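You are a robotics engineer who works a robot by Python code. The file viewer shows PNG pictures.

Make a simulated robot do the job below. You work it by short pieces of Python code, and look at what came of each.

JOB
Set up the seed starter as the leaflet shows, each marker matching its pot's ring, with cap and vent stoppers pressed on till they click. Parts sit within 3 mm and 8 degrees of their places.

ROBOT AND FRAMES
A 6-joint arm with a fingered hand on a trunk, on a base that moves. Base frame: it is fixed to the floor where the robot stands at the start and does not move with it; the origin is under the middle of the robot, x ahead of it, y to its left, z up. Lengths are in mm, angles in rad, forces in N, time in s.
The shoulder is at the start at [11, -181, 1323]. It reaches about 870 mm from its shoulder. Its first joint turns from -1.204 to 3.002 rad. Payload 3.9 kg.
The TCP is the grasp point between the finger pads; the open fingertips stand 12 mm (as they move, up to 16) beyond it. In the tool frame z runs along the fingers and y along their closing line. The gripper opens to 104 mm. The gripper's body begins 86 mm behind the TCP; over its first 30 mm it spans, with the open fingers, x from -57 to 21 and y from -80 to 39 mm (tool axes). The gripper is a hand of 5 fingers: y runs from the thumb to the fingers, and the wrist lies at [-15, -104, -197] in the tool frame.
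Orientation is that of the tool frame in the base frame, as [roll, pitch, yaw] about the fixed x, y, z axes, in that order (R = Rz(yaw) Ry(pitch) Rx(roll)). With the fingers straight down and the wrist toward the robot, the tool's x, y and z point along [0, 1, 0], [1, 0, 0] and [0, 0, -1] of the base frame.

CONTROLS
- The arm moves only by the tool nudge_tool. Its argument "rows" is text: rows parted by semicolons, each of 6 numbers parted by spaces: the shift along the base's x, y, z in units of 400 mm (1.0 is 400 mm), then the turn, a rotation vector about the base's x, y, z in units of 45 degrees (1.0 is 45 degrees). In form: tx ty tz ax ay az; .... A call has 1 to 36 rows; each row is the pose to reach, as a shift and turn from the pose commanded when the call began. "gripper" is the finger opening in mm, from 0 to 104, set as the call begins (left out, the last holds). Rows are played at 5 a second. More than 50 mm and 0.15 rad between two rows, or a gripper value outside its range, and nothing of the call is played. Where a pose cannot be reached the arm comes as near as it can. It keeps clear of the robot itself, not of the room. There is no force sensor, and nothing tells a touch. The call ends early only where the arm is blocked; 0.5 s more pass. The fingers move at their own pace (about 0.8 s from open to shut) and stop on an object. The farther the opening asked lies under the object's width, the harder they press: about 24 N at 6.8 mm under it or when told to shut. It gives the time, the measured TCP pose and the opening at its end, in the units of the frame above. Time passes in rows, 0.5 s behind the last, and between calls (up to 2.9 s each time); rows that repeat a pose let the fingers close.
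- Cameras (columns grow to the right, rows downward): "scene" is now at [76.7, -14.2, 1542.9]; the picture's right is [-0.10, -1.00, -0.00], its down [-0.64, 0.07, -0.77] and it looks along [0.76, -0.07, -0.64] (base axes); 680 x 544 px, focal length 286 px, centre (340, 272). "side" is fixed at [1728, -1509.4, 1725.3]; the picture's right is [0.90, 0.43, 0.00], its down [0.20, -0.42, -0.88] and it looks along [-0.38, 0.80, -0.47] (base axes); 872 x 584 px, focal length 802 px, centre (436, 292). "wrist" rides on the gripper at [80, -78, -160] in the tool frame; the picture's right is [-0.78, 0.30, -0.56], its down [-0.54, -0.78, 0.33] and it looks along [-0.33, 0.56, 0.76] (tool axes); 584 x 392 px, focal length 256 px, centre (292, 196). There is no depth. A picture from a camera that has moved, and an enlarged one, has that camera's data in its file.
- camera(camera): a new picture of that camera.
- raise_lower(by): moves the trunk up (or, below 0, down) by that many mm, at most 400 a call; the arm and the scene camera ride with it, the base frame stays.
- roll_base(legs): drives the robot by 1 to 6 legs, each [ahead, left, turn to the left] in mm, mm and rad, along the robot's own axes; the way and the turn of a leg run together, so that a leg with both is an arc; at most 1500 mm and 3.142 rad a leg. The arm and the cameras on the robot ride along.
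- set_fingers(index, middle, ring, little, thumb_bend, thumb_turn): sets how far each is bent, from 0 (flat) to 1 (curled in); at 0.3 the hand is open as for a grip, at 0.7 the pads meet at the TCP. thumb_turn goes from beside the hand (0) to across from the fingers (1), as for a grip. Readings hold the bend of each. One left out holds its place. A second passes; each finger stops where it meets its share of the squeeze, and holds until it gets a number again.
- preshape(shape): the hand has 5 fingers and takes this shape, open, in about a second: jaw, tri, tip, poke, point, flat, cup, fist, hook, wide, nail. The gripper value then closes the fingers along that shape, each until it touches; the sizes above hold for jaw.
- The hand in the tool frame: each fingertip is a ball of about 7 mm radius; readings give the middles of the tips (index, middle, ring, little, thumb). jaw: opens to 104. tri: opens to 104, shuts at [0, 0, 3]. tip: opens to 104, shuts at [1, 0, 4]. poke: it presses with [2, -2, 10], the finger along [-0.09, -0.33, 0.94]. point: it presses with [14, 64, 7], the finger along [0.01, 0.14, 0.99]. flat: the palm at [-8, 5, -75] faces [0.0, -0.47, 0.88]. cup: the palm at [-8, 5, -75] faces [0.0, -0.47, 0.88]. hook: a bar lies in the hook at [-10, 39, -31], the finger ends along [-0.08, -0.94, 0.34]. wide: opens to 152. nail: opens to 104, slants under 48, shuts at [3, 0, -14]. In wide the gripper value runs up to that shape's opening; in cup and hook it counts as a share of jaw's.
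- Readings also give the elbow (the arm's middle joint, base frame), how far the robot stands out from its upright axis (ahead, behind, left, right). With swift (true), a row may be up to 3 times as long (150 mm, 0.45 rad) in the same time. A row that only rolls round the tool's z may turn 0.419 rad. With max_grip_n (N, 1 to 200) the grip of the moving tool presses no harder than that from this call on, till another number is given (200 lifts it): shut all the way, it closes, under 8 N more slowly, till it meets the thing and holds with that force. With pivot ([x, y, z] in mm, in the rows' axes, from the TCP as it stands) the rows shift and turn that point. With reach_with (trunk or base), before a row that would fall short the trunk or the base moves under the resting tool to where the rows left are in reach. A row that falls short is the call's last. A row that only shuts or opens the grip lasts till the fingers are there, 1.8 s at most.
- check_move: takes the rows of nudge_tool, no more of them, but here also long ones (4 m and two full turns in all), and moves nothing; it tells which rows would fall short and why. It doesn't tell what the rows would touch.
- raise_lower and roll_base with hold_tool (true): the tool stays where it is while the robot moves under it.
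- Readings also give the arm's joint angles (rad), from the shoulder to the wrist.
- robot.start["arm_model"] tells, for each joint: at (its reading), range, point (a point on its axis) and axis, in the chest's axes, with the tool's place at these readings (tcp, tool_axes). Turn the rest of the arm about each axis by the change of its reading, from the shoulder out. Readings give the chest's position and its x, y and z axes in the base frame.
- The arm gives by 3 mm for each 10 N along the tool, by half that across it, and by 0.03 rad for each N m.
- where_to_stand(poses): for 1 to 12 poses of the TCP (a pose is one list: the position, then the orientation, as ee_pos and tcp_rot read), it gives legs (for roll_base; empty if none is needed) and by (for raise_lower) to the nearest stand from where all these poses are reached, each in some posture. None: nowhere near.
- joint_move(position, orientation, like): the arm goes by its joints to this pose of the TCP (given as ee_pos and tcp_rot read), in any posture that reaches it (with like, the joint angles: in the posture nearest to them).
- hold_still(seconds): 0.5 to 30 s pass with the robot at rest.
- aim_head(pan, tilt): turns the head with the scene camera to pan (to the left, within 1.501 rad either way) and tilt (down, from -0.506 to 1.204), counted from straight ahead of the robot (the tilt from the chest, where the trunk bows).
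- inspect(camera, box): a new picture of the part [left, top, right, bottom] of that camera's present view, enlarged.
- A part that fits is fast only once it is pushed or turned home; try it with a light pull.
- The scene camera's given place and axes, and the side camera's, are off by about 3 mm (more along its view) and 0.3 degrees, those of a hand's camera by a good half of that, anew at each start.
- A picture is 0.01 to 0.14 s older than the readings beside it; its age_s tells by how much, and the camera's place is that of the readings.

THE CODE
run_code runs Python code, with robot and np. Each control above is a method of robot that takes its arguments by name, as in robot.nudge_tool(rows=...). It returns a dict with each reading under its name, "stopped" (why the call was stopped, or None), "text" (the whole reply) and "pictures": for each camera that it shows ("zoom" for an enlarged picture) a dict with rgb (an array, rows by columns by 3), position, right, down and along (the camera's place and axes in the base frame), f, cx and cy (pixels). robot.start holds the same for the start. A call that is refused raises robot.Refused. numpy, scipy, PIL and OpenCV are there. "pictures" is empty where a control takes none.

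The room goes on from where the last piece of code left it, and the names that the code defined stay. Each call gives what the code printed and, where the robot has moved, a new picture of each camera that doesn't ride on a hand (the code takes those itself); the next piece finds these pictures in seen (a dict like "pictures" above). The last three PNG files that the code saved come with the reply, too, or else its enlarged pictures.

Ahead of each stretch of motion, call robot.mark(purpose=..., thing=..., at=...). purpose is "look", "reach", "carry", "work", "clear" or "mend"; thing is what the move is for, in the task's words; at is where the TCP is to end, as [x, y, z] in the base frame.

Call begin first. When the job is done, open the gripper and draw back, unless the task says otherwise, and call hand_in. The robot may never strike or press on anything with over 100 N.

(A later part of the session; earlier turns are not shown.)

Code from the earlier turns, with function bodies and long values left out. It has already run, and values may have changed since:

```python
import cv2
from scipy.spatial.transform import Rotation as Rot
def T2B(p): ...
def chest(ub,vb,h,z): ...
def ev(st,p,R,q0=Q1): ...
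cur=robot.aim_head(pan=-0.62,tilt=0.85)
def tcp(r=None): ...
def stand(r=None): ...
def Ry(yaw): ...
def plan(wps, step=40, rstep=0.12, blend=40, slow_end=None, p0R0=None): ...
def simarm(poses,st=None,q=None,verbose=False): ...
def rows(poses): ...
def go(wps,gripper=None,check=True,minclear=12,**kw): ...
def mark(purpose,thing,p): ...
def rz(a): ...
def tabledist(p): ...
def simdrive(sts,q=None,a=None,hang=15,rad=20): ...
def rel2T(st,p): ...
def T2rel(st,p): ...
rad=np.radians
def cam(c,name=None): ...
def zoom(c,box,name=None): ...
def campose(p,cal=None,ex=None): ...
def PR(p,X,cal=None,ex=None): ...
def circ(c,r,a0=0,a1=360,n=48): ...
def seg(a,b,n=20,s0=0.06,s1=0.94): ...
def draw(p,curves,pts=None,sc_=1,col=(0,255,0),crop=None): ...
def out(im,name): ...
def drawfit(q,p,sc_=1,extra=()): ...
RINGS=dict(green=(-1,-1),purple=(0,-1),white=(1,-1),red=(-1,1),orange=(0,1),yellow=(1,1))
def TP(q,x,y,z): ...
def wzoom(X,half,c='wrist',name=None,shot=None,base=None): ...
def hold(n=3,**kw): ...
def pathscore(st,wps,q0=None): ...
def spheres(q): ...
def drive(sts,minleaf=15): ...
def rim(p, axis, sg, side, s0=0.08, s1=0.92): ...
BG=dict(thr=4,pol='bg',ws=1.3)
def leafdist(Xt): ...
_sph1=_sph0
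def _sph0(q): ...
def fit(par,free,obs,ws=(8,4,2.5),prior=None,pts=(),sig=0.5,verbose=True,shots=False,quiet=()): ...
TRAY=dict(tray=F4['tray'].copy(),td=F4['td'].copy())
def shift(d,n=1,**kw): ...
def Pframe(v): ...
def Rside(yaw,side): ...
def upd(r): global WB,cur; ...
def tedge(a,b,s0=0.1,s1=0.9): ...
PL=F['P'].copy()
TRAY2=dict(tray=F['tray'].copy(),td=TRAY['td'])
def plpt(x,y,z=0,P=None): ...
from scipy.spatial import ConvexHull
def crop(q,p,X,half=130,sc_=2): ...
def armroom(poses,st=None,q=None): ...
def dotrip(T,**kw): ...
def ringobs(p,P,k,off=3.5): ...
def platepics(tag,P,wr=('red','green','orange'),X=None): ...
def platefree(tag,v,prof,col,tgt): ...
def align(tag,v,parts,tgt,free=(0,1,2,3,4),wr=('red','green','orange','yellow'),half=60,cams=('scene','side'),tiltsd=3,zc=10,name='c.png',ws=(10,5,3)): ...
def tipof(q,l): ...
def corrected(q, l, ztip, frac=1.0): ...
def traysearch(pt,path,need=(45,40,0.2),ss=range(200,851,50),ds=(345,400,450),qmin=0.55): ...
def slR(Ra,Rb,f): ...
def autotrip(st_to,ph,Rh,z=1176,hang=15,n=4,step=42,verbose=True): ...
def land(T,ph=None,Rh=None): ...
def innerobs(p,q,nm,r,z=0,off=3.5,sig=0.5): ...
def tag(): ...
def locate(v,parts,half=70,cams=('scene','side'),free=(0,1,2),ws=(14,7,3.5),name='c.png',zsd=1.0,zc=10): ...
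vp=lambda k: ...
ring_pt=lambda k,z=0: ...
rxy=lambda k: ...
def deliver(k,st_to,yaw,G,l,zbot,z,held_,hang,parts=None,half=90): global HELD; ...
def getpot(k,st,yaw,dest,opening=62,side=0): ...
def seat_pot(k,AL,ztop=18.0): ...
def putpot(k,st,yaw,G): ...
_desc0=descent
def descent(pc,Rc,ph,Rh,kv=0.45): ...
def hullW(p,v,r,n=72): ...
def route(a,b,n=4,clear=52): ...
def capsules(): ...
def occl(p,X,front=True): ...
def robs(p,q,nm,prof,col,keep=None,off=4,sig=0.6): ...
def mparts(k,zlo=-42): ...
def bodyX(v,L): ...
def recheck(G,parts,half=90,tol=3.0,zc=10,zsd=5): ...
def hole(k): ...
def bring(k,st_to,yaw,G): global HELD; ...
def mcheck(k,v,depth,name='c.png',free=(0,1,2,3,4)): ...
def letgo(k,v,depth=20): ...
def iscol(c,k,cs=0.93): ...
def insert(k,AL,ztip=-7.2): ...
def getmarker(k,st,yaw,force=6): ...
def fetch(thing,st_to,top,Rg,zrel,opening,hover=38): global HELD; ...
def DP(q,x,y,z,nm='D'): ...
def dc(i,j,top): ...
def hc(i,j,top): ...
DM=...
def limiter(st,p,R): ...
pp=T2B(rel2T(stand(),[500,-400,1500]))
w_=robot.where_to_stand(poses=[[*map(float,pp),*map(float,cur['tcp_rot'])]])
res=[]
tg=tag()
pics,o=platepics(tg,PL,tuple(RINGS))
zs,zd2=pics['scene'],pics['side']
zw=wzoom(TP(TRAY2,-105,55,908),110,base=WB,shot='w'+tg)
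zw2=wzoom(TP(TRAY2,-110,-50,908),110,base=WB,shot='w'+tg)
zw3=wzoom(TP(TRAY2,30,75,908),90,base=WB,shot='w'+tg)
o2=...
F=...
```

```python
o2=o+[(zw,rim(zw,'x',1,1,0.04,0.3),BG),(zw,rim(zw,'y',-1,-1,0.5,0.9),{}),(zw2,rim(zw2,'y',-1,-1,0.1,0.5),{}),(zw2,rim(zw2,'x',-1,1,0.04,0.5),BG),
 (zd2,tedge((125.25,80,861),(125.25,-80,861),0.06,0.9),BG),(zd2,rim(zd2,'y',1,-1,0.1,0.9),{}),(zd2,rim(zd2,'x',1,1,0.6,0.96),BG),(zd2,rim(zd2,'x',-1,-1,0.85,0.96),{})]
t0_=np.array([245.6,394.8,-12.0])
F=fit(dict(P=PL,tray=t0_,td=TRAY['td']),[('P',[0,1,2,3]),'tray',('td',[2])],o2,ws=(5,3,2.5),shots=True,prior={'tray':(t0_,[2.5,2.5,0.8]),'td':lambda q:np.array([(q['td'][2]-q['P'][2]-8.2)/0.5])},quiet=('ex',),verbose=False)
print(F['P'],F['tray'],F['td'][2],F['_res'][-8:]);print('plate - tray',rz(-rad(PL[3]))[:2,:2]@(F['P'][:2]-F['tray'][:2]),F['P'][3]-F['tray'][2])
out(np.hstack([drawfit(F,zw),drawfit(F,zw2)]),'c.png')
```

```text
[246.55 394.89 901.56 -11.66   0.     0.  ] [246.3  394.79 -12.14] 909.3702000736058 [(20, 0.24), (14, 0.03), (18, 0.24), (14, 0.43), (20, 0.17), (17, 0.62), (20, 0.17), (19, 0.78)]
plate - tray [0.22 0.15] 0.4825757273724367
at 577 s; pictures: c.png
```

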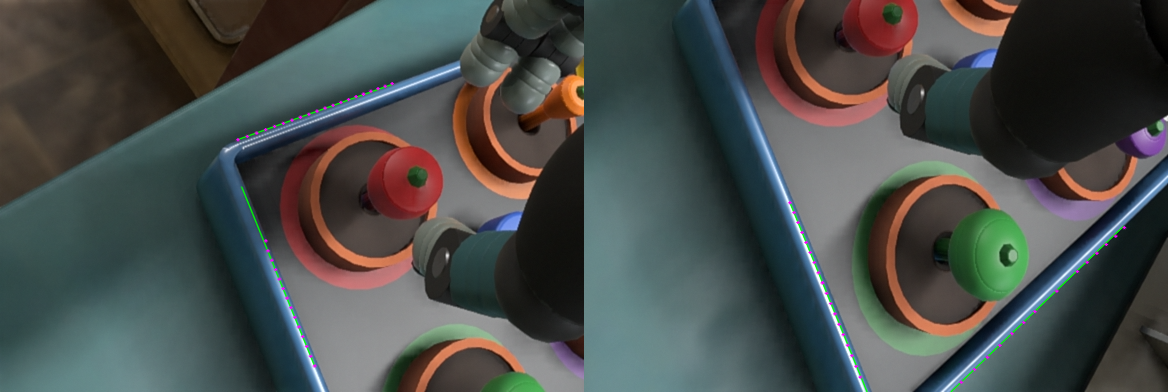

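```python
Rg=Rside(90.66,-6);top=DP(DM,0,0,0)
fetch('dome',(735,-345,rad(120)),top-Rg[:,0]*[2,2,0],Rg,14.2,36,hover=40)
tg=tag();w=WB;w['shot']='w'+tg
def domewire(q,nm='D'):
    a,b,H=q['dd'];L=[np.array([DP(q,i*a,j*b,z_,nm) for i,j in[(-1,-1),(1,-1),(1,1),(-1,1),(-1,-1)]]) for z_ in(0,-H)]+[np.array([DP(q,i*a,j*b,0,nm),DP(q,i*a,j*b,-H,nm)]) for i in(-1,1) for j in(-1,1)]
    a,b,H=q['hd'];L+=[np.array([DP(q,i*a,j*b,z_,nm) for i,j in[(-1,-1),(1,-1),(1,1),(-1,1),(-1,-1)]]) for z_ in(0,H)]
    c,R=Pframe(q[nm]);return L+[c+circ([s_*75,0,0],9,0,359.9)@R.T for s_ in(-1,1)]
out(draw(w,domewire(DM),sc_=2),'w.png');zs=wzoom(top,57,'scene');out(draw(zs,domewire(DM)),'s.png')
```

```text
trip (0.5, 0.5, 0.45, 7, 7, [71.81, 96.01, 0.41], [50.0, 64.0, 138.0, 388.0], [312.48, 128.97, 0.44], 1078) True
t 579.3 tcp [ 229.3  430.  1178.7] yaw 46.80 zaxis [0.028, 0.0059, -0.9996] grip 36.3 stand (-283.4 -188.8 95.30 1322) q [1.019, 0.555, 0.0, 1.157, -0.005, -1.625, 0.442]
t 588.9 tcp [ 946.5  424.7 1177.3] yaw 70.79 zaxis [0.0226, 0.0162, -0.9996] grip 36.3 stand (724.7 -344.5 119.02 1323) q [1.016, 0.557, 0.0, 1.161, -0.003, -1.625, 0.443]
clear [ 50.  66. 138. 388.] None
t 591.1 tcp [995.3 433.4 985.6] yaw 90.30 zaxis [0.0996, -0.0022, -0.995] grip 36.2 stand (724.7 -344.5 119.02 1323) q [0.71, 0.649, 0.0, 0.979, 0.3, -1.147, 0.138]
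at 591 s; pictures: scene, side, w.png, s.png
```

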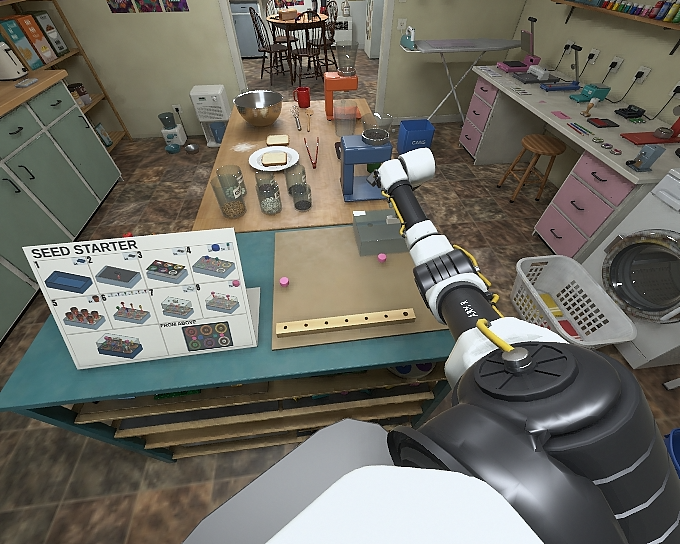

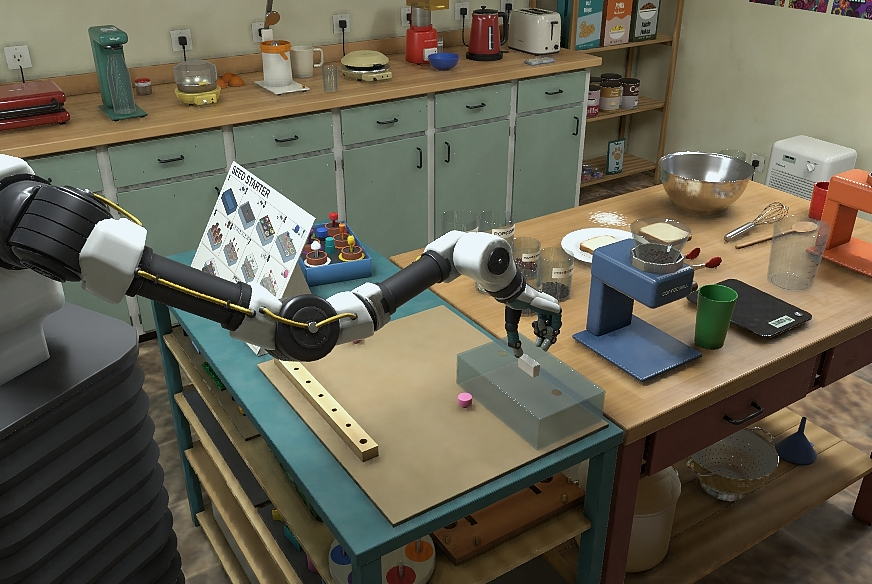

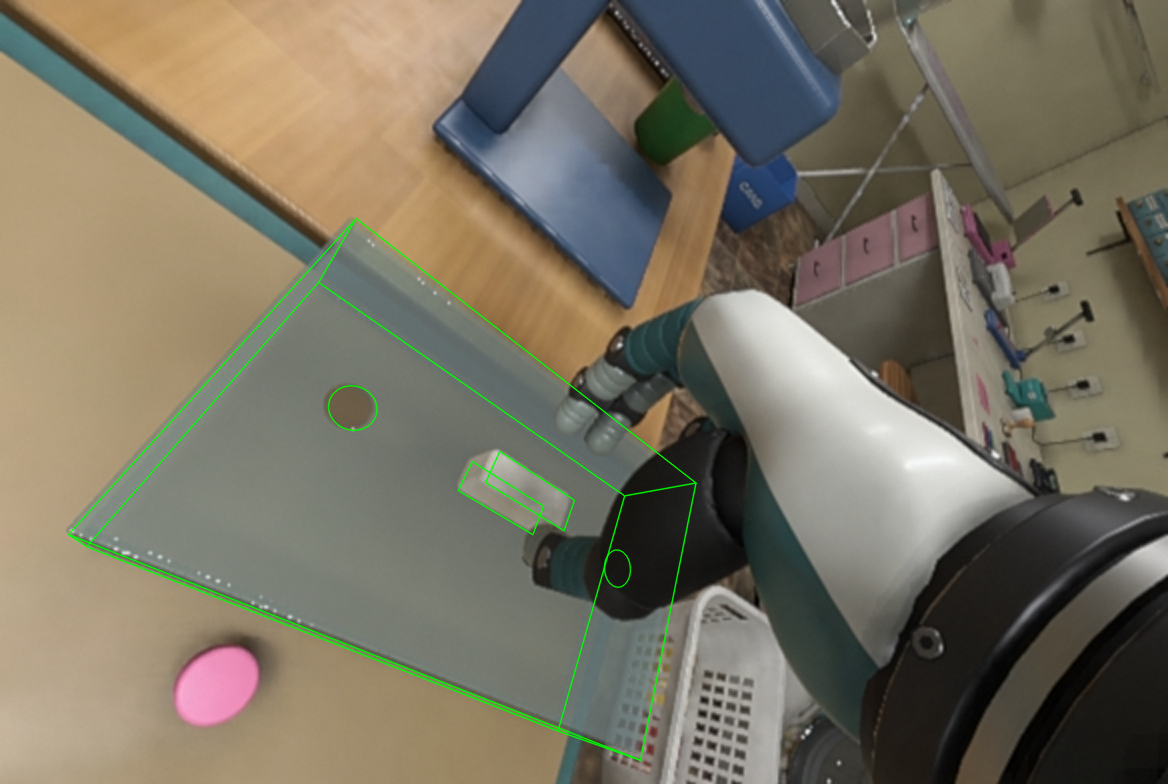

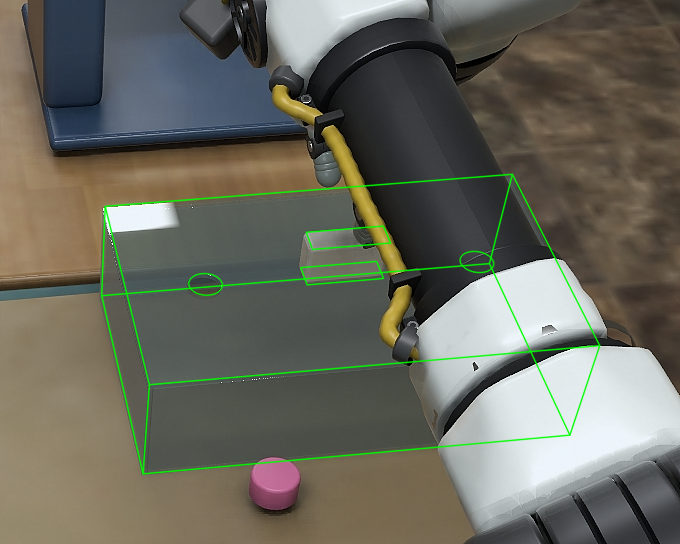

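```python
HP=(np.array([(690,290),(770,282),(875,362),(1060,482),(1170,482),(1170,790),(852,790),(857,704),(772,636),(742,575),(630,628),(577,584),(582,516),(644,444),(690,415),(672,370)])/2).astype(np.float32)
def hidden(p,X):
    h_=occl(p,X,front=False)
    if p['cam']=='wrist':return h_|np.array([cv2.pointPolygonTest(HP,(float(a),float(b)),False)>=0 for a,b in PR(WB,X,None,np.zeros(6))])
    c,Rc=chest(*stand());S=_sph1(np.array(cur['joint angles']));Y=S[:,:3]@Rc.T+c;o=campose(p)[0];D=X-o;L_=np.linalg.norm(D,axis=1);D=D/L_[:,None]
    for y,r_ in zip(Y-o,S[:,3]):t_=D@y;h_|=(np.sqrt(np.maximum(0,y@y-t_*t_))<r_+3)&(t_<L_)
    for s_ in np.linspace(0.02,0.5,60):h_|=leafdist(X+(o-X)*s_)<7
    return h_
def boxsil(p,q,which,nm='D',rnd=0.0):
    # silhouette edges of the dome ('dd') or its handle ('hd') as obs
    cs=[(i,j,t) for i in(-1,1) for j in(-1,1) for t in(0,1)]
    def cn(q,c_):
        a,b,H=q[which];return DP(q,c_[0]*a,c_[1]*b,(c_[2]-1)*H if which=='dd' else c_[2]*H,nm)
    uv=PR(p,np.array([cn(q,c_) for c_ in cs]));hv=ConvexHull(uv).vertices;o=[];cen=np.mean([cn(q,c_) for c_ in cs],0)
    for a,b in zip(hv,np.roll(hv,-1)):
        if np.linalg.norm(uv[a]-uv[b])<25:continue
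        fn=lambda q,a=a,b=b:seg(cn(q,cs[a]),cn(q,cs[b]),28,0.07,0.93);kp=~hidden(p,fn(q))
        if kp.sum()>3:o.append((p,fn,dict(mask=lambda m,kp=kp:kp,thr=3)))
    return o
def ventobs(p,q,s_,nm='D'):
    def fn(q):
        c,R=Pframe(q[nm]);return c+circ([s_*75,0,0],q['vr'][0],0,360,32)@R.T
    kp=~hidden(p,fn(q));return [(p,fn,dict(mask=lambda m,kp=kp:kp,thr=3,ws=0.7))] if kp.sum()>5 else []
def domepics(tg,q,cams=('scene','side')):
    pics=[wzoom(DP(q,*x),h_,'wrist',shot='w'+tg,base=WB) for x,h_ in(((-85,35,-10),120),((-75,-50,-10),130),((20,-50,-10),130),((0,10,8),80))]
    return pics+[wzoom(DP(q,0,0,-25),dict(scene=68,side=88)[c_],c_,shot=c_+tg) for c_ in cams]
def domefit(q0,pics,free,extra=(),ws=(10,6,3.5),prior=None,handle=False):
    q={k:v for k,v in q0.items() if not k.startswith('_')}
    for w in ws:
        o=[]
        for p_ in pics:o+=boxsil(p_,q,'dd')+(boxsil(p_,q,'hd') if handle else [])+(ventobs(p_,q,-1) if p_ is pics[0] else [])
        q=fit(q,free,o+list(extra),ws=(w,),shots=True,verbose=False,prior=prior)
    q['_n']=len(o);print('  D',q['D'].round(2),'sd',q['_sd']['D'],'res',[r_[1] for r_ in q['_res'][:len(o)] if r_[0]>3]);return q
def sheet(q,pics,name,idx=None):
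    ims=[cv2.resize(drawfit(q,p_),None,fx=392/p_['rgb'].shape[0],fy=392/p_['rgb'].shape[0],interpolation=cv2.INTER_AREA) for i,p_ in enumerate(pics) if idx is None or i in idx]
    rws=[np.hstack(ims[i:i+3]) for i in range(0,len(ims),3)];W=max(r_.shape[1] for r_ in rws);out(np.vstack([np.pad(r_,((0,0),(0,W-r_.shape[1]),(0,0))) for r_ in rws]),name)
D0={k:DM[k].copy() for k in('D','dd','hd')};D0['vr']=np.array([9.]);tg=tag();pics=domepics(tg,D0)
DQ=domefit(D0,pics,[('D',[0,1,2,3]),'dd','vr'],prior={'dd':lambda q:np.array([(q['D'][2]-q['dd'][2]-868.3)/0.3])});print(DQ['dd'],DQ['vr'],DQ['ex_w'+tg]);sheet(DQ,pics,'c.png')
```

```text
D [994.04 432.35 933.32   0.97   0.     0.  ] sd [0.54, 0.59, 0.28, 0.04] res [0.1, 0.09, 0.9, 0.12, 1.85, 0.93, 0.65, 0.81, 1.79, 0.41, 0.09, 0.14, 0.06, 0.13, 0.3, 0.26, 0.07, 0.1, 0.09, 0.16]
[118.54  73.44  65.46] [9.25] [-6.   -3.28 -3.3   2.53 -0.8  -2.37]
at 591 s; pictures: c.png
```

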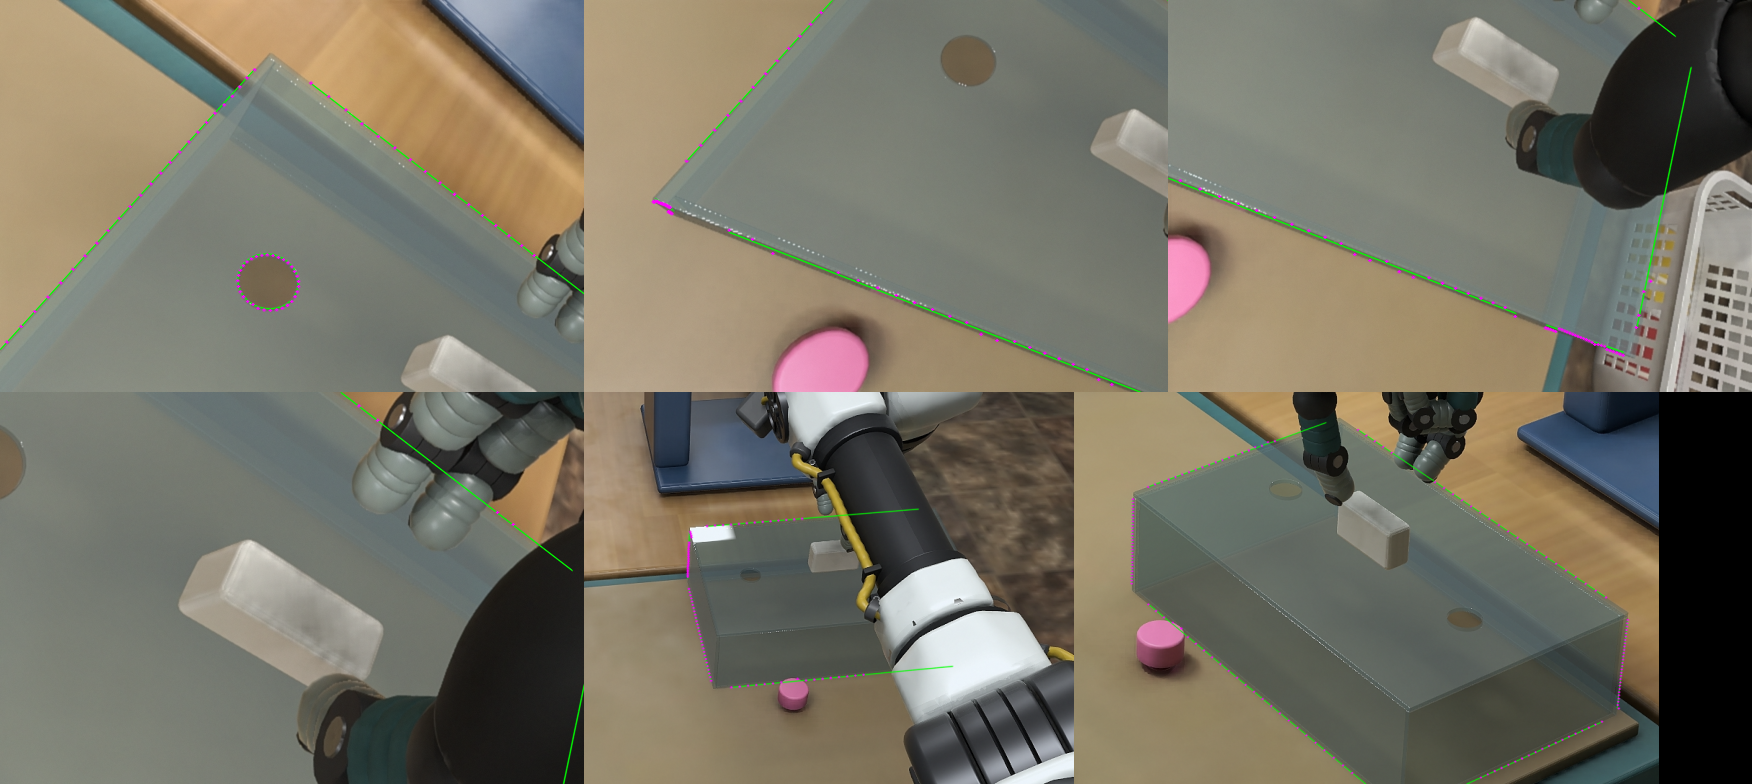

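```python
DQ['dd']=np.array([118.5,73.5,65.3]);Rg=Rside(90.9,-6);pg=np.array([995.6,432.5,947.2])
go([(pg+[-1.5,0,18],Rg),(pg,Rg)],step=16,blend=6,slow_end=5)
hold(3,gripper=0,max_grip_n=24)
def dome_in_hand(q):
    p,R=tcp();c,Rd=Pframe(q['D']);return R.T@(c-p),R.T@Rd
def dome_expect(GD,q):
    p,R=tcp();e=Rot.from_matrix(R@GD[1]).as_euler('ZYX',degrees=True);q={k:v for k,v in q.items() if not k.startswith(('_','ex_'))};q['D']=np.r_[p+R@GD[0],e];return q
def domecheck(GD,q,name=None,cams=('scene','side')):
    q=dome_expect(GD,q);tg=tag();pics=domepics(tg,q,cams);q=domefit(q,pics,['D'],prior={'D':(q['D'].copy(),[5,5,5,4,4,4])},ws=(12,7,3.5))
    o_,Rc=campose(pics[0],None,q['ex_w'+tg]);o0,R0=campose(pics[0],None,np.zeros(6));dR=Rc@R0.T;p,R=tcp();pt=o_+dR@(p-o0);c,Rd=Pframe(q['D']);g=((dR@R).T@(c-pt),(dR@R).T@Rd)
    print('  in hand',g[0].round(2),'turn',np.degrees(Rot.from_matrix(g[1]@np.array([[-1,0,0],[0,1,0],[0,0,-1.]])).as_rotvec()).round(2))
    if name:sheet(q,pics,name,idx=(0,4,5))
    return g,q
GD=dome_in_hand(DQ);GD0,_=domecheck(GD,DQ);HB0=wzoom(tcp()[0],49,base=WB)
mark('carry','dome',plpt(0,0,79));p,R=tcp();go([(p+[0,0,15],R)],step=8,slow_end=5)
GD1,Q1_=domecheck(GD0,DQ,'c.png');HB1=wzoom(tcp()[0],49,base=WB);out(np.hstack([HB0['rgb'],HB1['rgb']]),'h.png');print(cur['fingertips'])
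```

```text
t 592.5 tcp [997.8 432.2 948.7] yaw 91.38 zaxis [0.1074, 0.0041, -0.9942] grip 36.2 stand (724.7 -344.5 119.02 1323) q [0.686, 0.625, 0.0, 0.904, 0.293, -1.042, 0.115]
t 595.2 tcp [997.8 432.2 948.4] yaw 91.33 zaxis [0.1074, 0.0051, -0.9942] grip 8.6 stand (724.7 -344.5 119.02 1323) q [0.684, 0.625, 0.0, 0.906, 0.291, -1.04, 0.119]
   tips [[10.0, 11.2, 4.6], [-8.5, 12.0, 4.1], [1.1, -12.7, 2.2]] [0.66, 0.67, 1.0, 1.0, 0.65, 1.0]
  D [994.64 430.84 932.52   1.3    0.01   0.03] sd [0.45, 0.46, 0.47, 0.05, 0.04, 0.05] res [0.13, 0.12, 0.39, 0.09, 0.24, 0.13, 0.06, 0.3, 0.1, 0.07, 0.11, 0.08, 0.3, 0.15, 0.31, 0.21, 0.15, 0.1, 0.1, 0.09]
  in hand [ 4.04 -1.04 15.25] turn [ 0.15  6.08 -0.04]
t 596.2 tcp [995.9 431.2 963.9] yaw 91.41 zaxis [0.1074, 0.0054, -0.9942] grip 8.5 stand (724.7 -344.5 119.02 1323) q [0.679, 0.639, 0.0, 0.96, 0.302, -1.089, 0.127]
  D [991.88 433.11 947.75   2.05  -0.4   -0.84] sd [0.46, 0.5, 0.5, 0.05, 0.05, 0.06] res [0.16, 0.33, 0.43, 0.08, 0.07, 0.2, 0.98, 1.08, 0.13, 0.42, 0.55, 0.5, 0.7, 1.66, 0.25, 0.18, 2.87, 0.33, 0.35]
  in hand [ 4.09 -0.98 15.23] turn [ 0.8   6.04 -0.52]
[[10.0, 11.2, 4.6], [-8.5, 12.0, 4.1], [-24.8, -3.6, -66.6], [-36.5, -4.8, -70.5], [1.1, -12.7, 2.2]]
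at 596 s; pictures: scene, side, c.png, h.png
```

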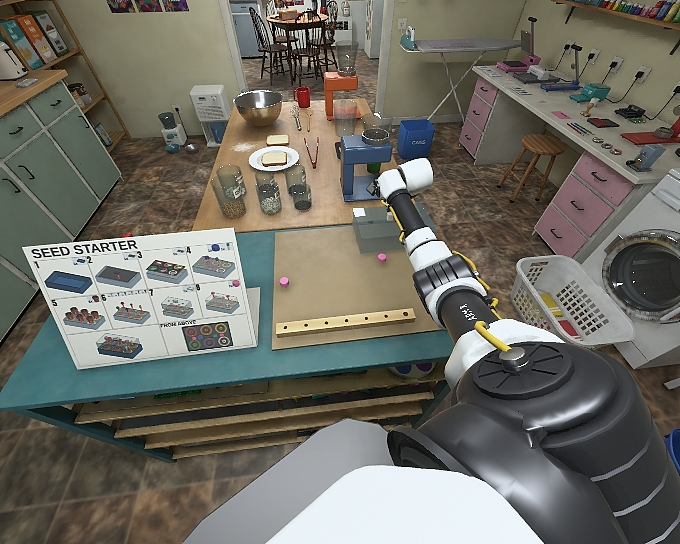

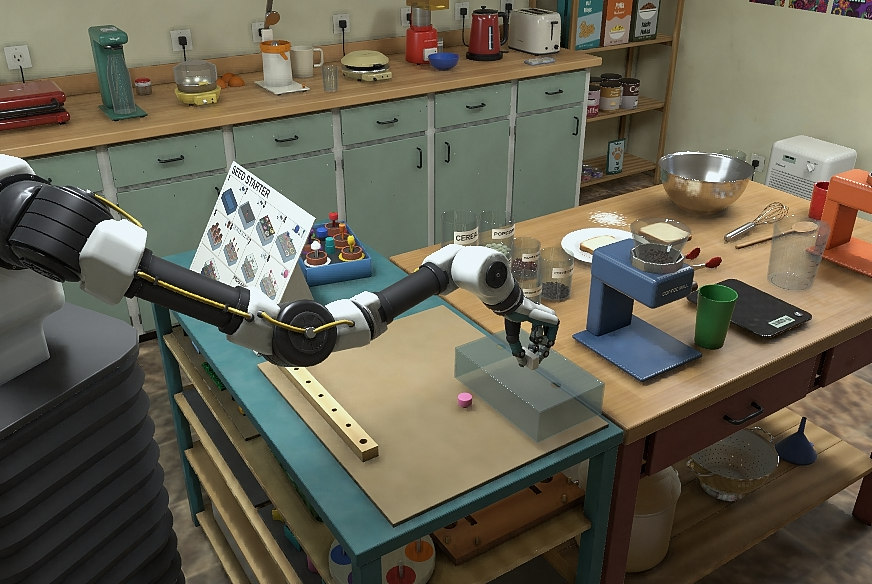

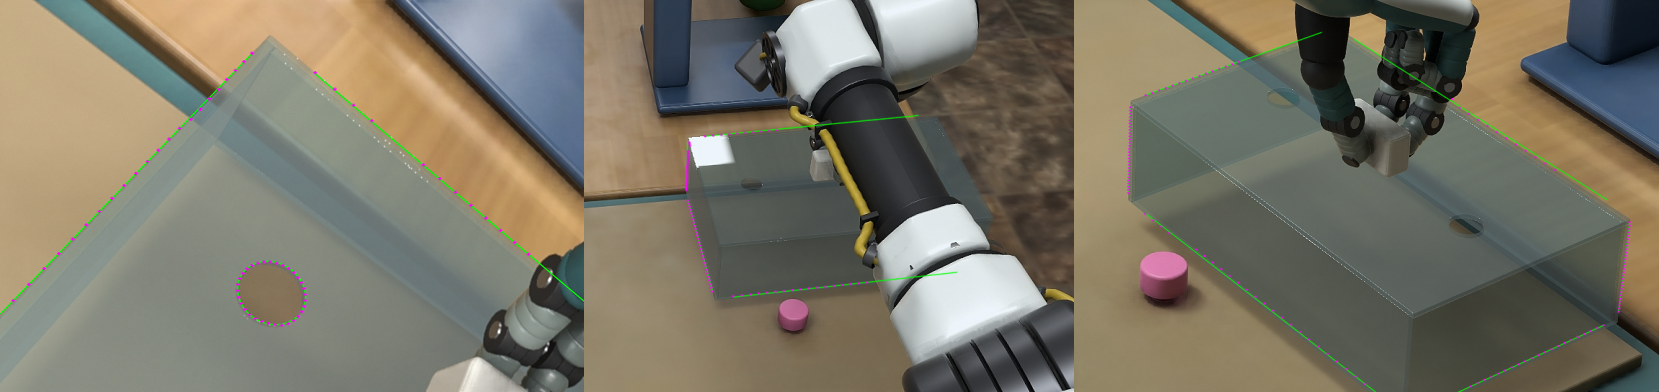

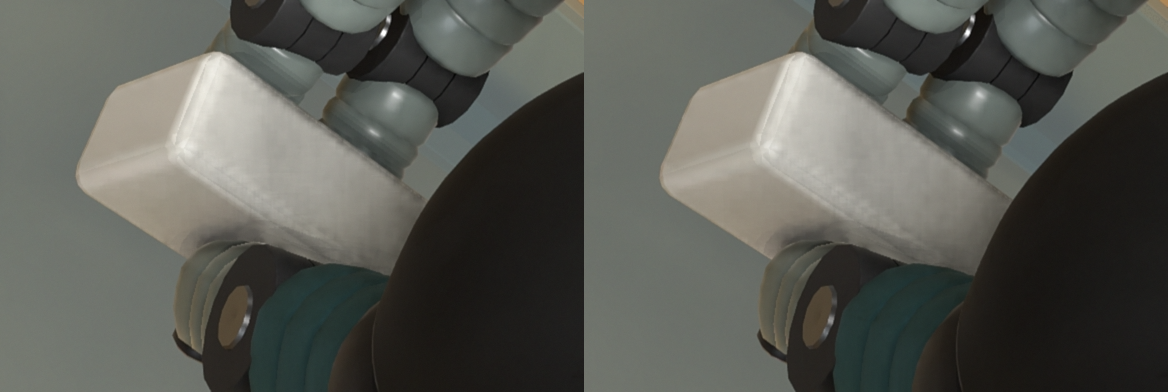

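```python
import inspect as _ins
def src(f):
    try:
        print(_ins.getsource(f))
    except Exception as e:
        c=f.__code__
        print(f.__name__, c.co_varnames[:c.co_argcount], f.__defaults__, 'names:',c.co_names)
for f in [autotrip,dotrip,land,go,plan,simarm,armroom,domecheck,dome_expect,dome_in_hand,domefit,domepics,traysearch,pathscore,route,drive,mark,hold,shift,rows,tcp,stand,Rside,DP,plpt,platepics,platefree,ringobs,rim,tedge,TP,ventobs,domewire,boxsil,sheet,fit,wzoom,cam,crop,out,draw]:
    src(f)
print(tcp(),stand())
```

```text
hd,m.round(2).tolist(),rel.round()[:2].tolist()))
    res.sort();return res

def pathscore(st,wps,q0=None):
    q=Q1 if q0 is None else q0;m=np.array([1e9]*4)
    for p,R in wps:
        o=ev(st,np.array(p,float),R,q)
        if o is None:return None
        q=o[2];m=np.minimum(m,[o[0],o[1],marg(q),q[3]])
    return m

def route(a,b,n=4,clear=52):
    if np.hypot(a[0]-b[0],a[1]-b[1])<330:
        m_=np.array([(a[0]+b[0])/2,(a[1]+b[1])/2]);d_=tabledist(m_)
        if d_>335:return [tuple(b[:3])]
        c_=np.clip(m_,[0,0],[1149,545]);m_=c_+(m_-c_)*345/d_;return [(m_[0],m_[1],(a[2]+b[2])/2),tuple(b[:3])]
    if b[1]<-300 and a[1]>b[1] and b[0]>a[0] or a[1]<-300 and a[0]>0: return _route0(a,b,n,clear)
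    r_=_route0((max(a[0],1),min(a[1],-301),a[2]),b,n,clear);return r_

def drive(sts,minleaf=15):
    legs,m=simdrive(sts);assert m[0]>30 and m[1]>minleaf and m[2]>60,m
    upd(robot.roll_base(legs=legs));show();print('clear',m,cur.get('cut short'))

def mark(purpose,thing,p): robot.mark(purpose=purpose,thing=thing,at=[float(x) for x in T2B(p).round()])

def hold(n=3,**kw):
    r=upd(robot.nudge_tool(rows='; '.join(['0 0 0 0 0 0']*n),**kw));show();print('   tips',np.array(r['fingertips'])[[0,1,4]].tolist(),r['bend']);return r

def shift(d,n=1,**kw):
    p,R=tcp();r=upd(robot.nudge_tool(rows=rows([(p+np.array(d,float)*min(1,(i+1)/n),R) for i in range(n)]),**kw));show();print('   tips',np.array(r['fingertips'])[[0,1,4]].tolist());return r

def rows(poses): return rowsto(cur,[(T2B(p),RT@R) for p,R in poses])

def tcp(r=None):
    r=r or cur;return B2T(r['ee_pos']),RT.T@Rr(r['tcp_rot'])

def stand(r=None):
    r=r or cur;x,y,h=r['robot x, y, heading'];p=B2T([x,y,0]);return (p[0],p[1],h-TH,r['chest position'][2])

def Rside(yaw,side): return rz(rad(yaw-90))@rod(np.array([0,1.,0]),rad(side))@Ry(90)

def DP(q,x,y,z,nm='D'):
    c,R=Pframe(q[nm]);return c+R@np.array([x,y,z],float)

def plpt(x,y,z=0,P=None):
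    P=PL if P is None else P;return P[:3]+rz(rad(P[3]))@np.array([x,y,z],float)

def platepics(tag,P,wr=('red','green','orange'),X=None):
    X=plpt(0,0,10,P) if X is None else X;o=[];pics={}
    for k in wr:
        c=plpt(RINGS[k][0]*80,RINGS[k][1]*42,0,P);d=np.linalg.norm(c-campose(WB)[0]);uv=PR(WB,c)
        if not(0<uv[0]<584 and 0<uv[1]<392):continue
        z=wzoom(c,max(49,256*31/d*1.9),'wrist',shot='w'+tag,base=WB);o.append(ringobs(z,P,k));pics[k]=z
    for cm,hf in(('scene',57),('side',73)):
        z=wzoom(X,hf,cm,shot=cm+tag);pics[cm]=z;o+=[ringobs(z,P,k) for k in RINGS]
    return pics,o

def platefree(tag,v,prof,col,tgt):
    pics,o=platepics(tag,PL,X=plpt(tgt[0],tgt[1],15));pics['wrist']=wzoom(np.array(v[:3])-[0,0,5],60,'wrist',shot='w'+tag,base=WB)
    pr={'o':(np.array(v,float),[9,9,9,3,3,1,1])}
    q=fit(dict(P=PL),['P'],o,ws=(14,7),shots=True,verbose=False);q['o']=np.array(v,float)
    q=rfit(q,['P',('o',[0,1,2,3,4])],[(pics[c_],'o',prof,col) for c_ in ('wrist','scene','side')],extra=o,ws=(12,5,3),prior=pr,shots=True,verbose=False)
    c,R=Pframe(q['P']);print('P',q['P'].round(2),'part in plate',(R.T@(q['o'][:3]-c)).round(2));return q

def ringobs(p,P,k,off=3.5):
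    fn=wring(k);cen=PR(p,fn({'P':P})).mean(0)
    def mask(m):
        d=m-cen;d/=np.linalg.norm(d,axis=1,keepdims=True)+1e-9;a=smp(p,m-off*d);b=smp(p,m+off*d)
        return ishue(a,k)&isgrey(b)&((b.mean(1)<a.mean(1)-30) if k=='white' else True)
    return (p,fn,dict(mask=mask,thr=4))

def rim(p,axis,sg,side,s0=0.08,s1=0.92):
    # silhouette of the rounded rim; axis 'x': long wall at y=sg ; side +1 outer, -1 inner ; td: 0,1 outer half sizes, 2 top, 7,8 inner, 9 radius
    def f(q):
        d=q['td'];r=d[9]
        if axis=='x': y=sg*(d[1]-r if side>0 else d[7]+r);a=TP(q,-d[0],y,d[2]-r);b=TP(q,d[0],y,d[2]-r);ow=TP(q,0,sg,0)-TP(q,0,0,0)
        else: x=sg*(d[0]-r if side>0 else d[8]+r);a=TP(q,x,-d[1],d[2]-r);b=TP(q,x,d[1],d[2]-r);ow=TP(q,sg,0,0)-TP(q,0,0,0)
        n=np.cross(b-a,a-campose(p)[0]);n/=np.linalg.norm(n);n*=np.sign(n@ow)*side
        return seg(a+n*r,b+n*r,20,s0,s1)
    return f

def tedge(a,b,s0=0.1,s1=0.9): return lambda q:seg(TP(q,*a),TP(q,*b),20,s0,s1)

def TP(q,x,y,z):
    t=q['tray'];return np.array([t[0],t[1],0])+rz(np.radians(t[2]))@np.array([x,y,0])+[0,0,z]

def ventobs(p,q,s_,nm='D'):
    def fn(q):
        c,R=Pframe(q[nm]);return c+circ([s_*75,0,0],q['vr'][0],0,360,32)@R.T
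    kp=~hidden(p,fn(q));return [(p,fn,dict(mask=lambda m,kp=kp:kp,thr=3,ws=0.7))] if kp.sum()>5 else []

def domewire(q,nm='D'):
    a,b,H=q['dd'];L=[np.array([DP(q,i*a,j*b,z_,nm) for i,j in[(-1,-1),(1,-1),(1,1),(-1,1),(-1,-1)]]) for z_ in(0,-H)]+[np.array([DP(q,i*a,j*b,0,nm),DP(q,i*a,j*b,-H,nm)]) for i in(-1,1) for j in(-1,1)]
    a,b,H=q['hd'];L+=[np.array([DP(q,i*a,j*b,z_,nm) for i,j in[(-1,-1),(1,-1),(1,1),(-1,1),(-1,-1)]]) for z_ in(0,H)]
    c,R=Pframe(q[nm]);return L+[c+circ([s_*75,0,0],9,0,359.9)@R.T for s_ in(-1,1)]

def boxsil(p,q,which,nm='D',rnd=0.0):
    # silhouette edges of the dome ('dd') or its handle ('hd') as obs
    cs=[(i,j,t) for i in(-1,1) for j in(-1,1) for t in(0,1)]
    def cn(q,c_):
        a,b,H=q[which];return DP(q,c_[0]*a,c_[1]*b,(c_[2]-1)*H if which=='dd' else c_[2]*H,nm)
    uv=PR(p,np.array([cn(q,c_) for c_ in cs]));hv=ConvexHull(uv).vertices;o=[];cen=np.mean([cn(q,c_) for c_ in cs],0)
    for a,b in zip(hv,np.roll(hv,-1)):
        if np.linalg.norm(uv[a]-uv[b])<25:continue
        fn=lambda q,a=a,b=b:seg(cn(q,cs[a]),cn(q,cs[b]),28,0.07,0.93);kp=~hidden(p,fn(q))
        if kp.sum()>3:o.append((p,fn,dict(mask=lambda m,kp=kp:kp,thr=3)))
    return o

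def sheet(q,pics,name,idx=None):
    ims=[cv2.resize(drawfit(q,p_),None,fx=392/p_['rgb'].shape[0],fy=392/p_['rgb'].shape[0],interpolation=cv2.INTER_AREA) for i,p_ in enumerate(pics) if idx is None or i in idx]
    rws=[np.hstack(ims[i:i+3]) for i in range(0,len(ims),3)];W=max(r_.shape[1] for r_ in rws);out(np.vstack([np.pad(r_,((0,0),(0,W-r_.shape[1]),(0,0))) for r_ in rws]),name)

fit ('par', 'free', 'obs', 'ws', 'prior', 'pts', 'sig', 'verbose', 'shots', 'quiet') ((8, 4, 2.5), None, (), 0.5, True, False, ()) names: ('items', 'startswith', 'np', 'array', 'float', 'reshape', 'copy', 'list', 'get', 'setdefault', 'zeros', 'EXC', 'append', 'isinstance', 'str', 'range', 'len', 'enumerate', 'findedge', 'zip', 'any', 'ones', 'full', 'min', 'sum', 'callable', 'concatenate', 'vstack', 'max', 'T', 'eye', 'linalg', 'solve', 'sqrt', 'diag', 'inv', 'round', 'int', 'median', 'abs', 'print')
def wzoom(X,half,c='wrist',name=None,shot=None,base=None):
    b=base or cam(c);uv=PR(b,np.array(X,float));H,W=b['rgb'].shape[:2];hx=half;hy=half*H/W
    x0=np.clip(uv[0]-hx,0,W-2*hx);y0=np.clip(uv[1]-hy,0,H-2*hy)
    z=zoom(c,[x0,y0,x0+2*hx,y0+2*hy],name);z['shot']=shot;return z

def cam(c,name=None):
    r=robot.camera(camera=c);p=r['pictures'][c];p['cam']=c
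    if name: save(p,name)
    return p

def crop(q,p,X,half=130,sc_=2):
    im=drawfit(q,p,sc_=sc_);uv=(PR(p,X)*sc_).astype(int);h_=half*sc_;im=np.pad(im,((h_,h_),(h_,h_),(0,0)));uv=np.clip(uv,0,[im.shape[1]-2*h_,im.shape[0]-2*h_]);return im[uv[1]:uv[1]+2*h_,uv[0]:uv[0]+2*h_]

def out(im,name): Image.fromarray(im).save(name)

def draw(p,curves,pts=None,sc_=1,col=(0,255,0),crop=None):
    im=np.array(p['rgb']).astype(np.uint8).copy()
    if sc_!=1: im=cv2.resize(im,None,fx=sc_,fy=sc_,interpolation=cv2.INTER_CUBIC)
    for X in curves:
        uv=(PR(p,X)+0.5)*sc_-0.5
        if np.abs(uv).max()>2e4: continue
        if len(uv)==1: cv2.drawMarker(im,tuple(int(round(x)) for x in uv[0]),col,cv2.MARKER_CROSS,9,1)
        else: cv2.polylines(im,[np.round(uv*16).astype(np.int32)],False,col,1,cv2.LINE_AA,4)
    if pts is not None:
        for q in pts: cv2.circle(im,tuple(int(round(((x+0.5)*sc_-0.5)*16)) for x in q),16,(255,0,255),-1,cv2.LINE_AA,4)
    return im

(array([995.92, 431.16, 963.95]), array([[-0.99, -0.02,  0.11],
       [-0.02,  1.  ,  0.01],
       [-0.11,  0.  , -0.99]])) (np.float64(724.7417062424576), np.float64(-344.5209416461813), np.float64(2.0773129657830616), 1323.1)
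at 596 s; pictures: none, as the robot has not moved
```

```python
def dome_spheres(GD):
    L=[]
    for x in np.linspace(-108,108,7):
        for y in (-64,0,64):
            for z_ in (-10,-55):
                L.append([*(GD[0]+GD[1]@np.array([x,y,z_])),13])
    return L
HELD=dome_spheres(GD1)
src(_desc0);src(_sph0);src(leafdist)
p,R=tcp()
def dome_pose_to_tcp(GD,c,yaw,pitch=0,roll=0):
    Rd=Pframe(np.r_[c,yaw,pitch,roll])[1];R=Rd@GD[1].T;return np.array(c,float)-R@GD[0],R
ph,Rh=dome_pose_to_tcp(GD1,plpt(0,0,65.3+62),-12.05);print(ph,Rh,Rside(77.5,-6))
for st in [(-430,10,67),(-400,-30,60),(-460,90,60),(-400,-30,70),(-380,-80,70),(-350,-130,75),(-430,10,60)]:
    s4=(st[0],st[1],rad(st[2]),1323)
    print(st,pathscore(s4,[([ph[0],ph[1],z],Rh) for z in (1150,1050,980)]),T2rel(s4,ph).round(), tabledist(st[:2]))
```

```text
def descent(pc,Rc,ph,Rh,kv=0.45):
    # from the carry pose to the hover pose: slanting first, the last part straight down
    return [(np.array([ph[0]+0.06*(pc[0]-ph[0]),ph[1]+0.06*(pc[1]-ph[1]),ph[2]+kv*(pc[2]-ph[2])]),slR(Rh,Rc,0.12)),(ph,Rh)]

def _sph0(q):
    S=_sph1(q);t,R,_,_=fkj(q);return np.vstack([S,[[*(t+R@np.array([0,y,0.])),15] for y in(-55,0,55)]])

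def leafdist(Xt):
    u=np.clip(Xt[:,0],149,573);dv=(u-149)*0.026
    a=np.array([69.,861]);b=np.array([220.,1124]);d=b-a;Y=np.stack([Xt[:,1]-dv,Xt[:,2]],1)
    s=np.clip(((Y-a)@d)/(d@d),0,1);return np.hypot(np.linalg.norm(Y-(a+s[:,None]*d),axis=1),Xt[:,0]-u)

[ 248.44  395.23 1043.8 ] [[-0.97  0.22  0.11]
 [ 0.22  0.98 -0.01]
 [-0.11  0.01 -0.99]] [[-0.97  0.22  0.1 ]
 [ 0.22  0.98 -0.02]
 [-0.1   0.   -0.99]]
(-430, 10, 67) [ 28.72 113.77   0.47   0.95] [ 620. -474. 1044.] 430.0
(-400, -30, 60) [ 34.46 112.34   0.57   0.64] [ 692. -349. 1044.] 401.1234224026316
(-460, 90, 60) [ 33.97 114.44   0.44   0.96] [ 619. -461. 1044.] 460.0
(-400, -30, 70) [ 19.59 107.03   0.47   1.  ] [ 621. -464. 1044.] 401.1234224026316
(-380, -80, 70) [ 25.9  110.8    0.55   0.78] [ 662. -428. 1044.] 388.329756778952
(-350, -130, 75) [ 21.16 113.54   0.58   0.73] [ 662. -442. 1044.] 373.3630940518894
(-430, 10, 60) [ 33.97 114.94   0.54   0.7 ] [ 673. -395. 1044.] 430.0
at 596 s; pictures: none, as the robot has not moved
```

```python
TT={}
for st in [(-430,10,60),(-400,-30,60),(-460,90,60),(-430,10,64)]:
    print(st);TT[st]=autotrip((st[0],st[1],rad(st[2])),ph,Rh,z=1240,hang=81)
```

```text
(-430, 10, 60)
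trip (1, 0.5, 0.45, 12, 7, [133.25, 127.64, 0.44], [50.0, 33.0, 121.0, 236.0], [54.1, 119.97, 0.47], 1327) True
(-400, -30, 60)
trip (1, 0.5, 0.45, 13, 7, [101.97, 127.53, 0.45], [51.0, 33.0, 128.0, 266.0], [54.1, 116.31, 0.51], 1271) True
(-460, 90, 60)
trip (1, 0.5, 0.45, 11, 7, [191.75, 127.79, 0.33], [50.0, 32.0, 124.0, 206.0], [54.1, 122.63, 0.35], 1414) True
(-430, 10, 64)
trip (1, 0.5, 0.45, 11, 7, [170.57, 127.73, 0.4], [50.0, 33.0, 126.0, 236.0], [55.53, 119.51, 0.41], 1325) True
at 596 s; pictures: none, as the robot has not moved
```

```python
stT=(-430,10,rad(62))
T=autotrip(stT,ph,Rh,z=1240,hang=81)
print([(w[0].round(),) for w in T['wps']],T['sts'])
mark('carry','dome',ph-[0,0,62])
assert T['ok'];go(T['wps'],step=34,rstep=0.11)
WB=cam('wrist','w.png')
g,q=domecheck(GD1,DQ,'c.png')
print(cur['opening'] if 'opening' in cur else cur.keys())
```

```text
trip (1, 0.5, 0.45, 12, 7, [151.29, 127.69, 0.42], [50.0, 33.0, 125.0, 236.0], [54.84, 119.19, 0.44], 1325) True
[(array([ 982.,  431., 1088.]),), (array([ 771.,  434., 1240.]),)] [(np.float64(398.7708694531652), np.float64(-407.1723901006071), np.float64(1.8285107583964173)), (np.float64(68.02084225302873), np.float64(-390.63617476426634), np.float64(1.579708551009773)), (np.float64(-230.9884714581364), np.float64(-252.3564361352649), np.float64(1.3309063436231285)), (np.float64(-430.0), np.float64(10.0), np.float64(1.0821041362364843))]
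t 600.0 tcp [ 771.1  435.5 1240.9] yaw 112.96 zaxis [0.0916, 0.0542, -0.9943] grip 8.6 stand (724.7 -344.5 119.14 1322) q [1.297, 0.298, 0.0, 0.977, 0.089, -1.609, -0.152]
  D [ 765.74  436.19 1223.1    21.46   -1.8    -0.47] sd [0.47, 0.45, 0.48, 0.05, 0.03, 0.04] res [0.34, 0.24, 0.67, 0.5, 0.11, 0.17, 0.12, 0.25, 0.07, 0.22, 0.73, 0.27, 0.09, 0.15, 0.18, 0.61, 1.68, 0.23, 1.63, 0.49, 0.47]
  in hand [ 2.38 -1.17 15.75] turn [1.49 4.23 1.37]
dict_keys(['stopped', 'text', 't', 'ee_pos', 'tcp_rot', 'grip_width', 'shape', 'bend', 'fingertips', 'joint angles', 'elbow', "joints allow a turn about the tool's z of", 'trunk travel left (down, up)', 'robot x, y, heading', 'stands out', 'chest position', 'chest axes', 'head pan, tilt', 'raw'])
at 600 s; pictures: scene, side, w.png, c.png
```

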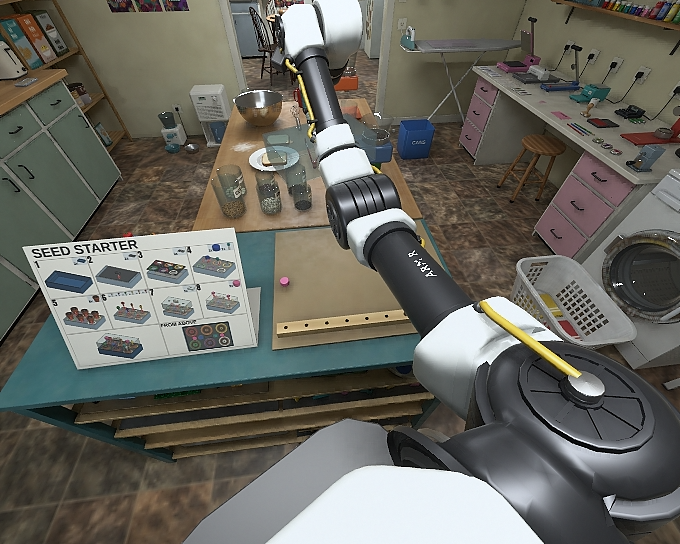

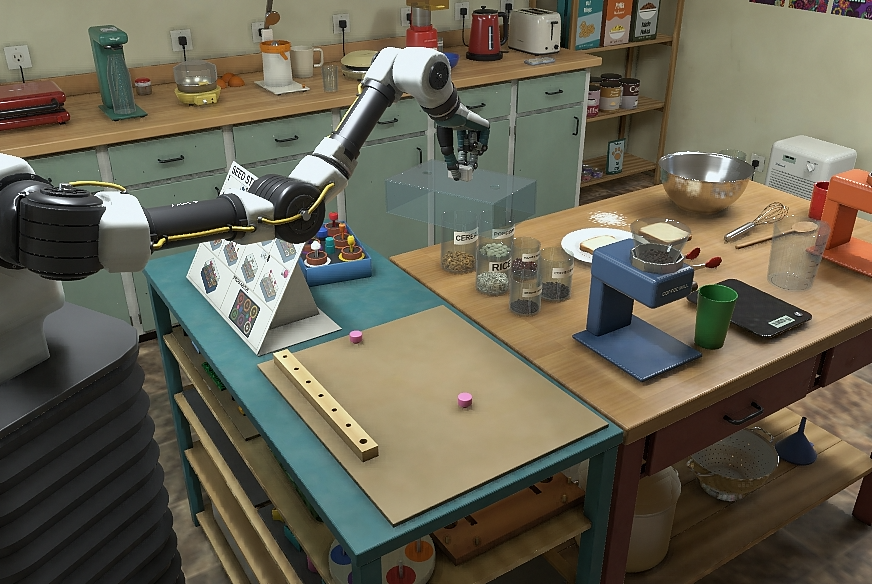

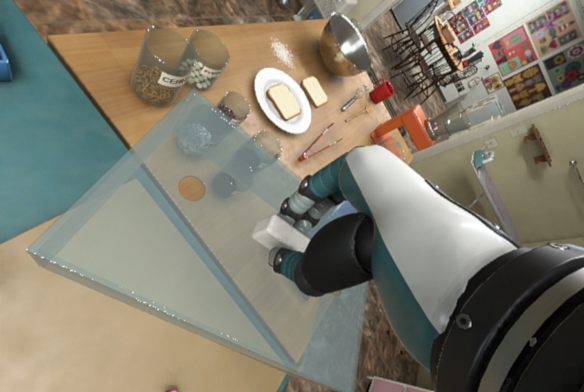

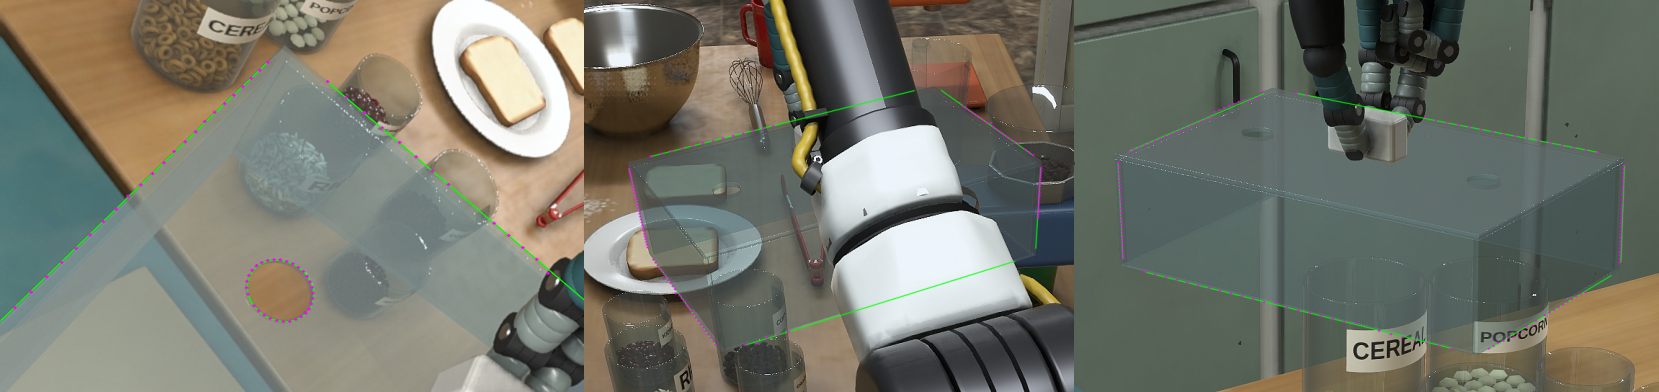

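```python
print(np.degrees(Rot.from_matrix(GD1[1]@np.array([[-1,0,0],[0,1,0],[0,0,-1.]])).as_rotvec()).round(2),GD1[0])
GD2=g;DQ2=q
print({k:HB1[k] for k in ('f','cx','cy')})
def samezoom(z0):
    s=z0['f']/256.;W,H=z0['rgb'].shape[1],z0['rgb'].shape[0]
    x0=292-z0['cx']/s;y0=196-z0['cy']/s
    return zoom('wrist',[x0,y0,x0+W/s,y0+H/s])
HB2=samezoom(HB1)
out(np.hstack([HB1['rgb'],HB2['rgb']]).astype(np.uint8),'c.png')
print(np.array(cur['fingertips'])[[0,1,4]],cur['bend'])
```

```text
[ 0.8   6.04 -0.52] [ 4.09 -0.98 15.23]
{'f': 1517.7, 'cx': 321.7, 'cy': -59.4}
[[  7.   12.6   4.1]
 [ -9.1  11.3   4.1]
 [  0.  -13.2   3.1]] [0.66, 0.67, 1.0, 1.0, 0.65, 1.0]
at 600 s; pictures: c.png
```

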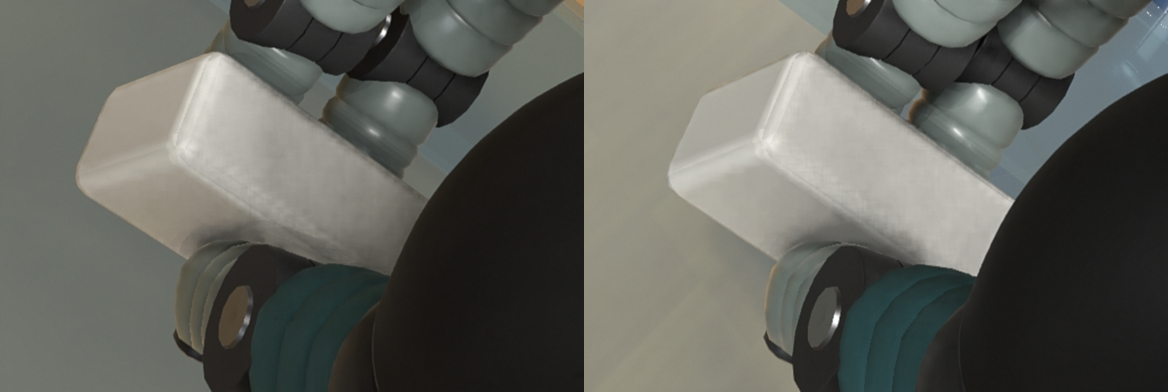

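```python
HELD=dome_spheres(GD2)
print(simdrive(T['sts'],hang=81))
drive(T['sts'])
WB=cam('wrist','w.png')
g,q=domecheck(GD2,DQ2,'c.png')
HB3=samezoom(HB1);out(np.hstack([HB2['rgb'],HB3['rgb']]).astype(np.uint8),'h.png')
print(np.array(cur['fingertips'])[[0,1,4]],cur['bend'])
```

```text
([[63.909663086218, 326.6146364683862, -0.25080220738664405], [60.508330085666664, 326.45866020278, -0.24880220738664427], [103.16895419507608, 313.76042702142985, -0.2488022073866445], [174.68469955889495, 280.1479143244034, -0.24880220738664427]], array([ 50.,  37., 125., 236.]))
t 608.2 tcp [ 255.1  397.7 1240.2] yaw 55.91 zaxis [0.0928, -0.052, -0.9943] grip 8.5 stand (-421.9 3.0 62.47 1323) q [1.302, 0.297, 0.0, 0.967, 0.084, -1.609, -0.152]
clear [ 50.  37. 125. 236.] None
  D [ 252.84  396.74 1221.05  -35.58   -2.28   -1.4 ] sd [0.55, 0.49, 0.52, 0.03, 0.03, 0.05] res [0.23, 0.21, 0.71, 0.24, 0.36, 0.22, 0.07, 2.25, 0.41, 0.48, 0.44, 0.08, 0.19, 0.14, 0.16, 0.35, 0.18, 0.31, 0.37, 0.33, 0.49]
  in hand [ 2.53 -1.25 19.3 ] turn [2.09 3.8  1.46]
[[  7.8  10.7   4.1]
 [ -9.1  11.3   4.1]
 [ -0.1 -12.3   3.4]] [0.66, 0.67, 1.0, 1.0, 0.65, 1.0]
at 608 s; pictures: scene, side, w.png, c.png, h.png
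```

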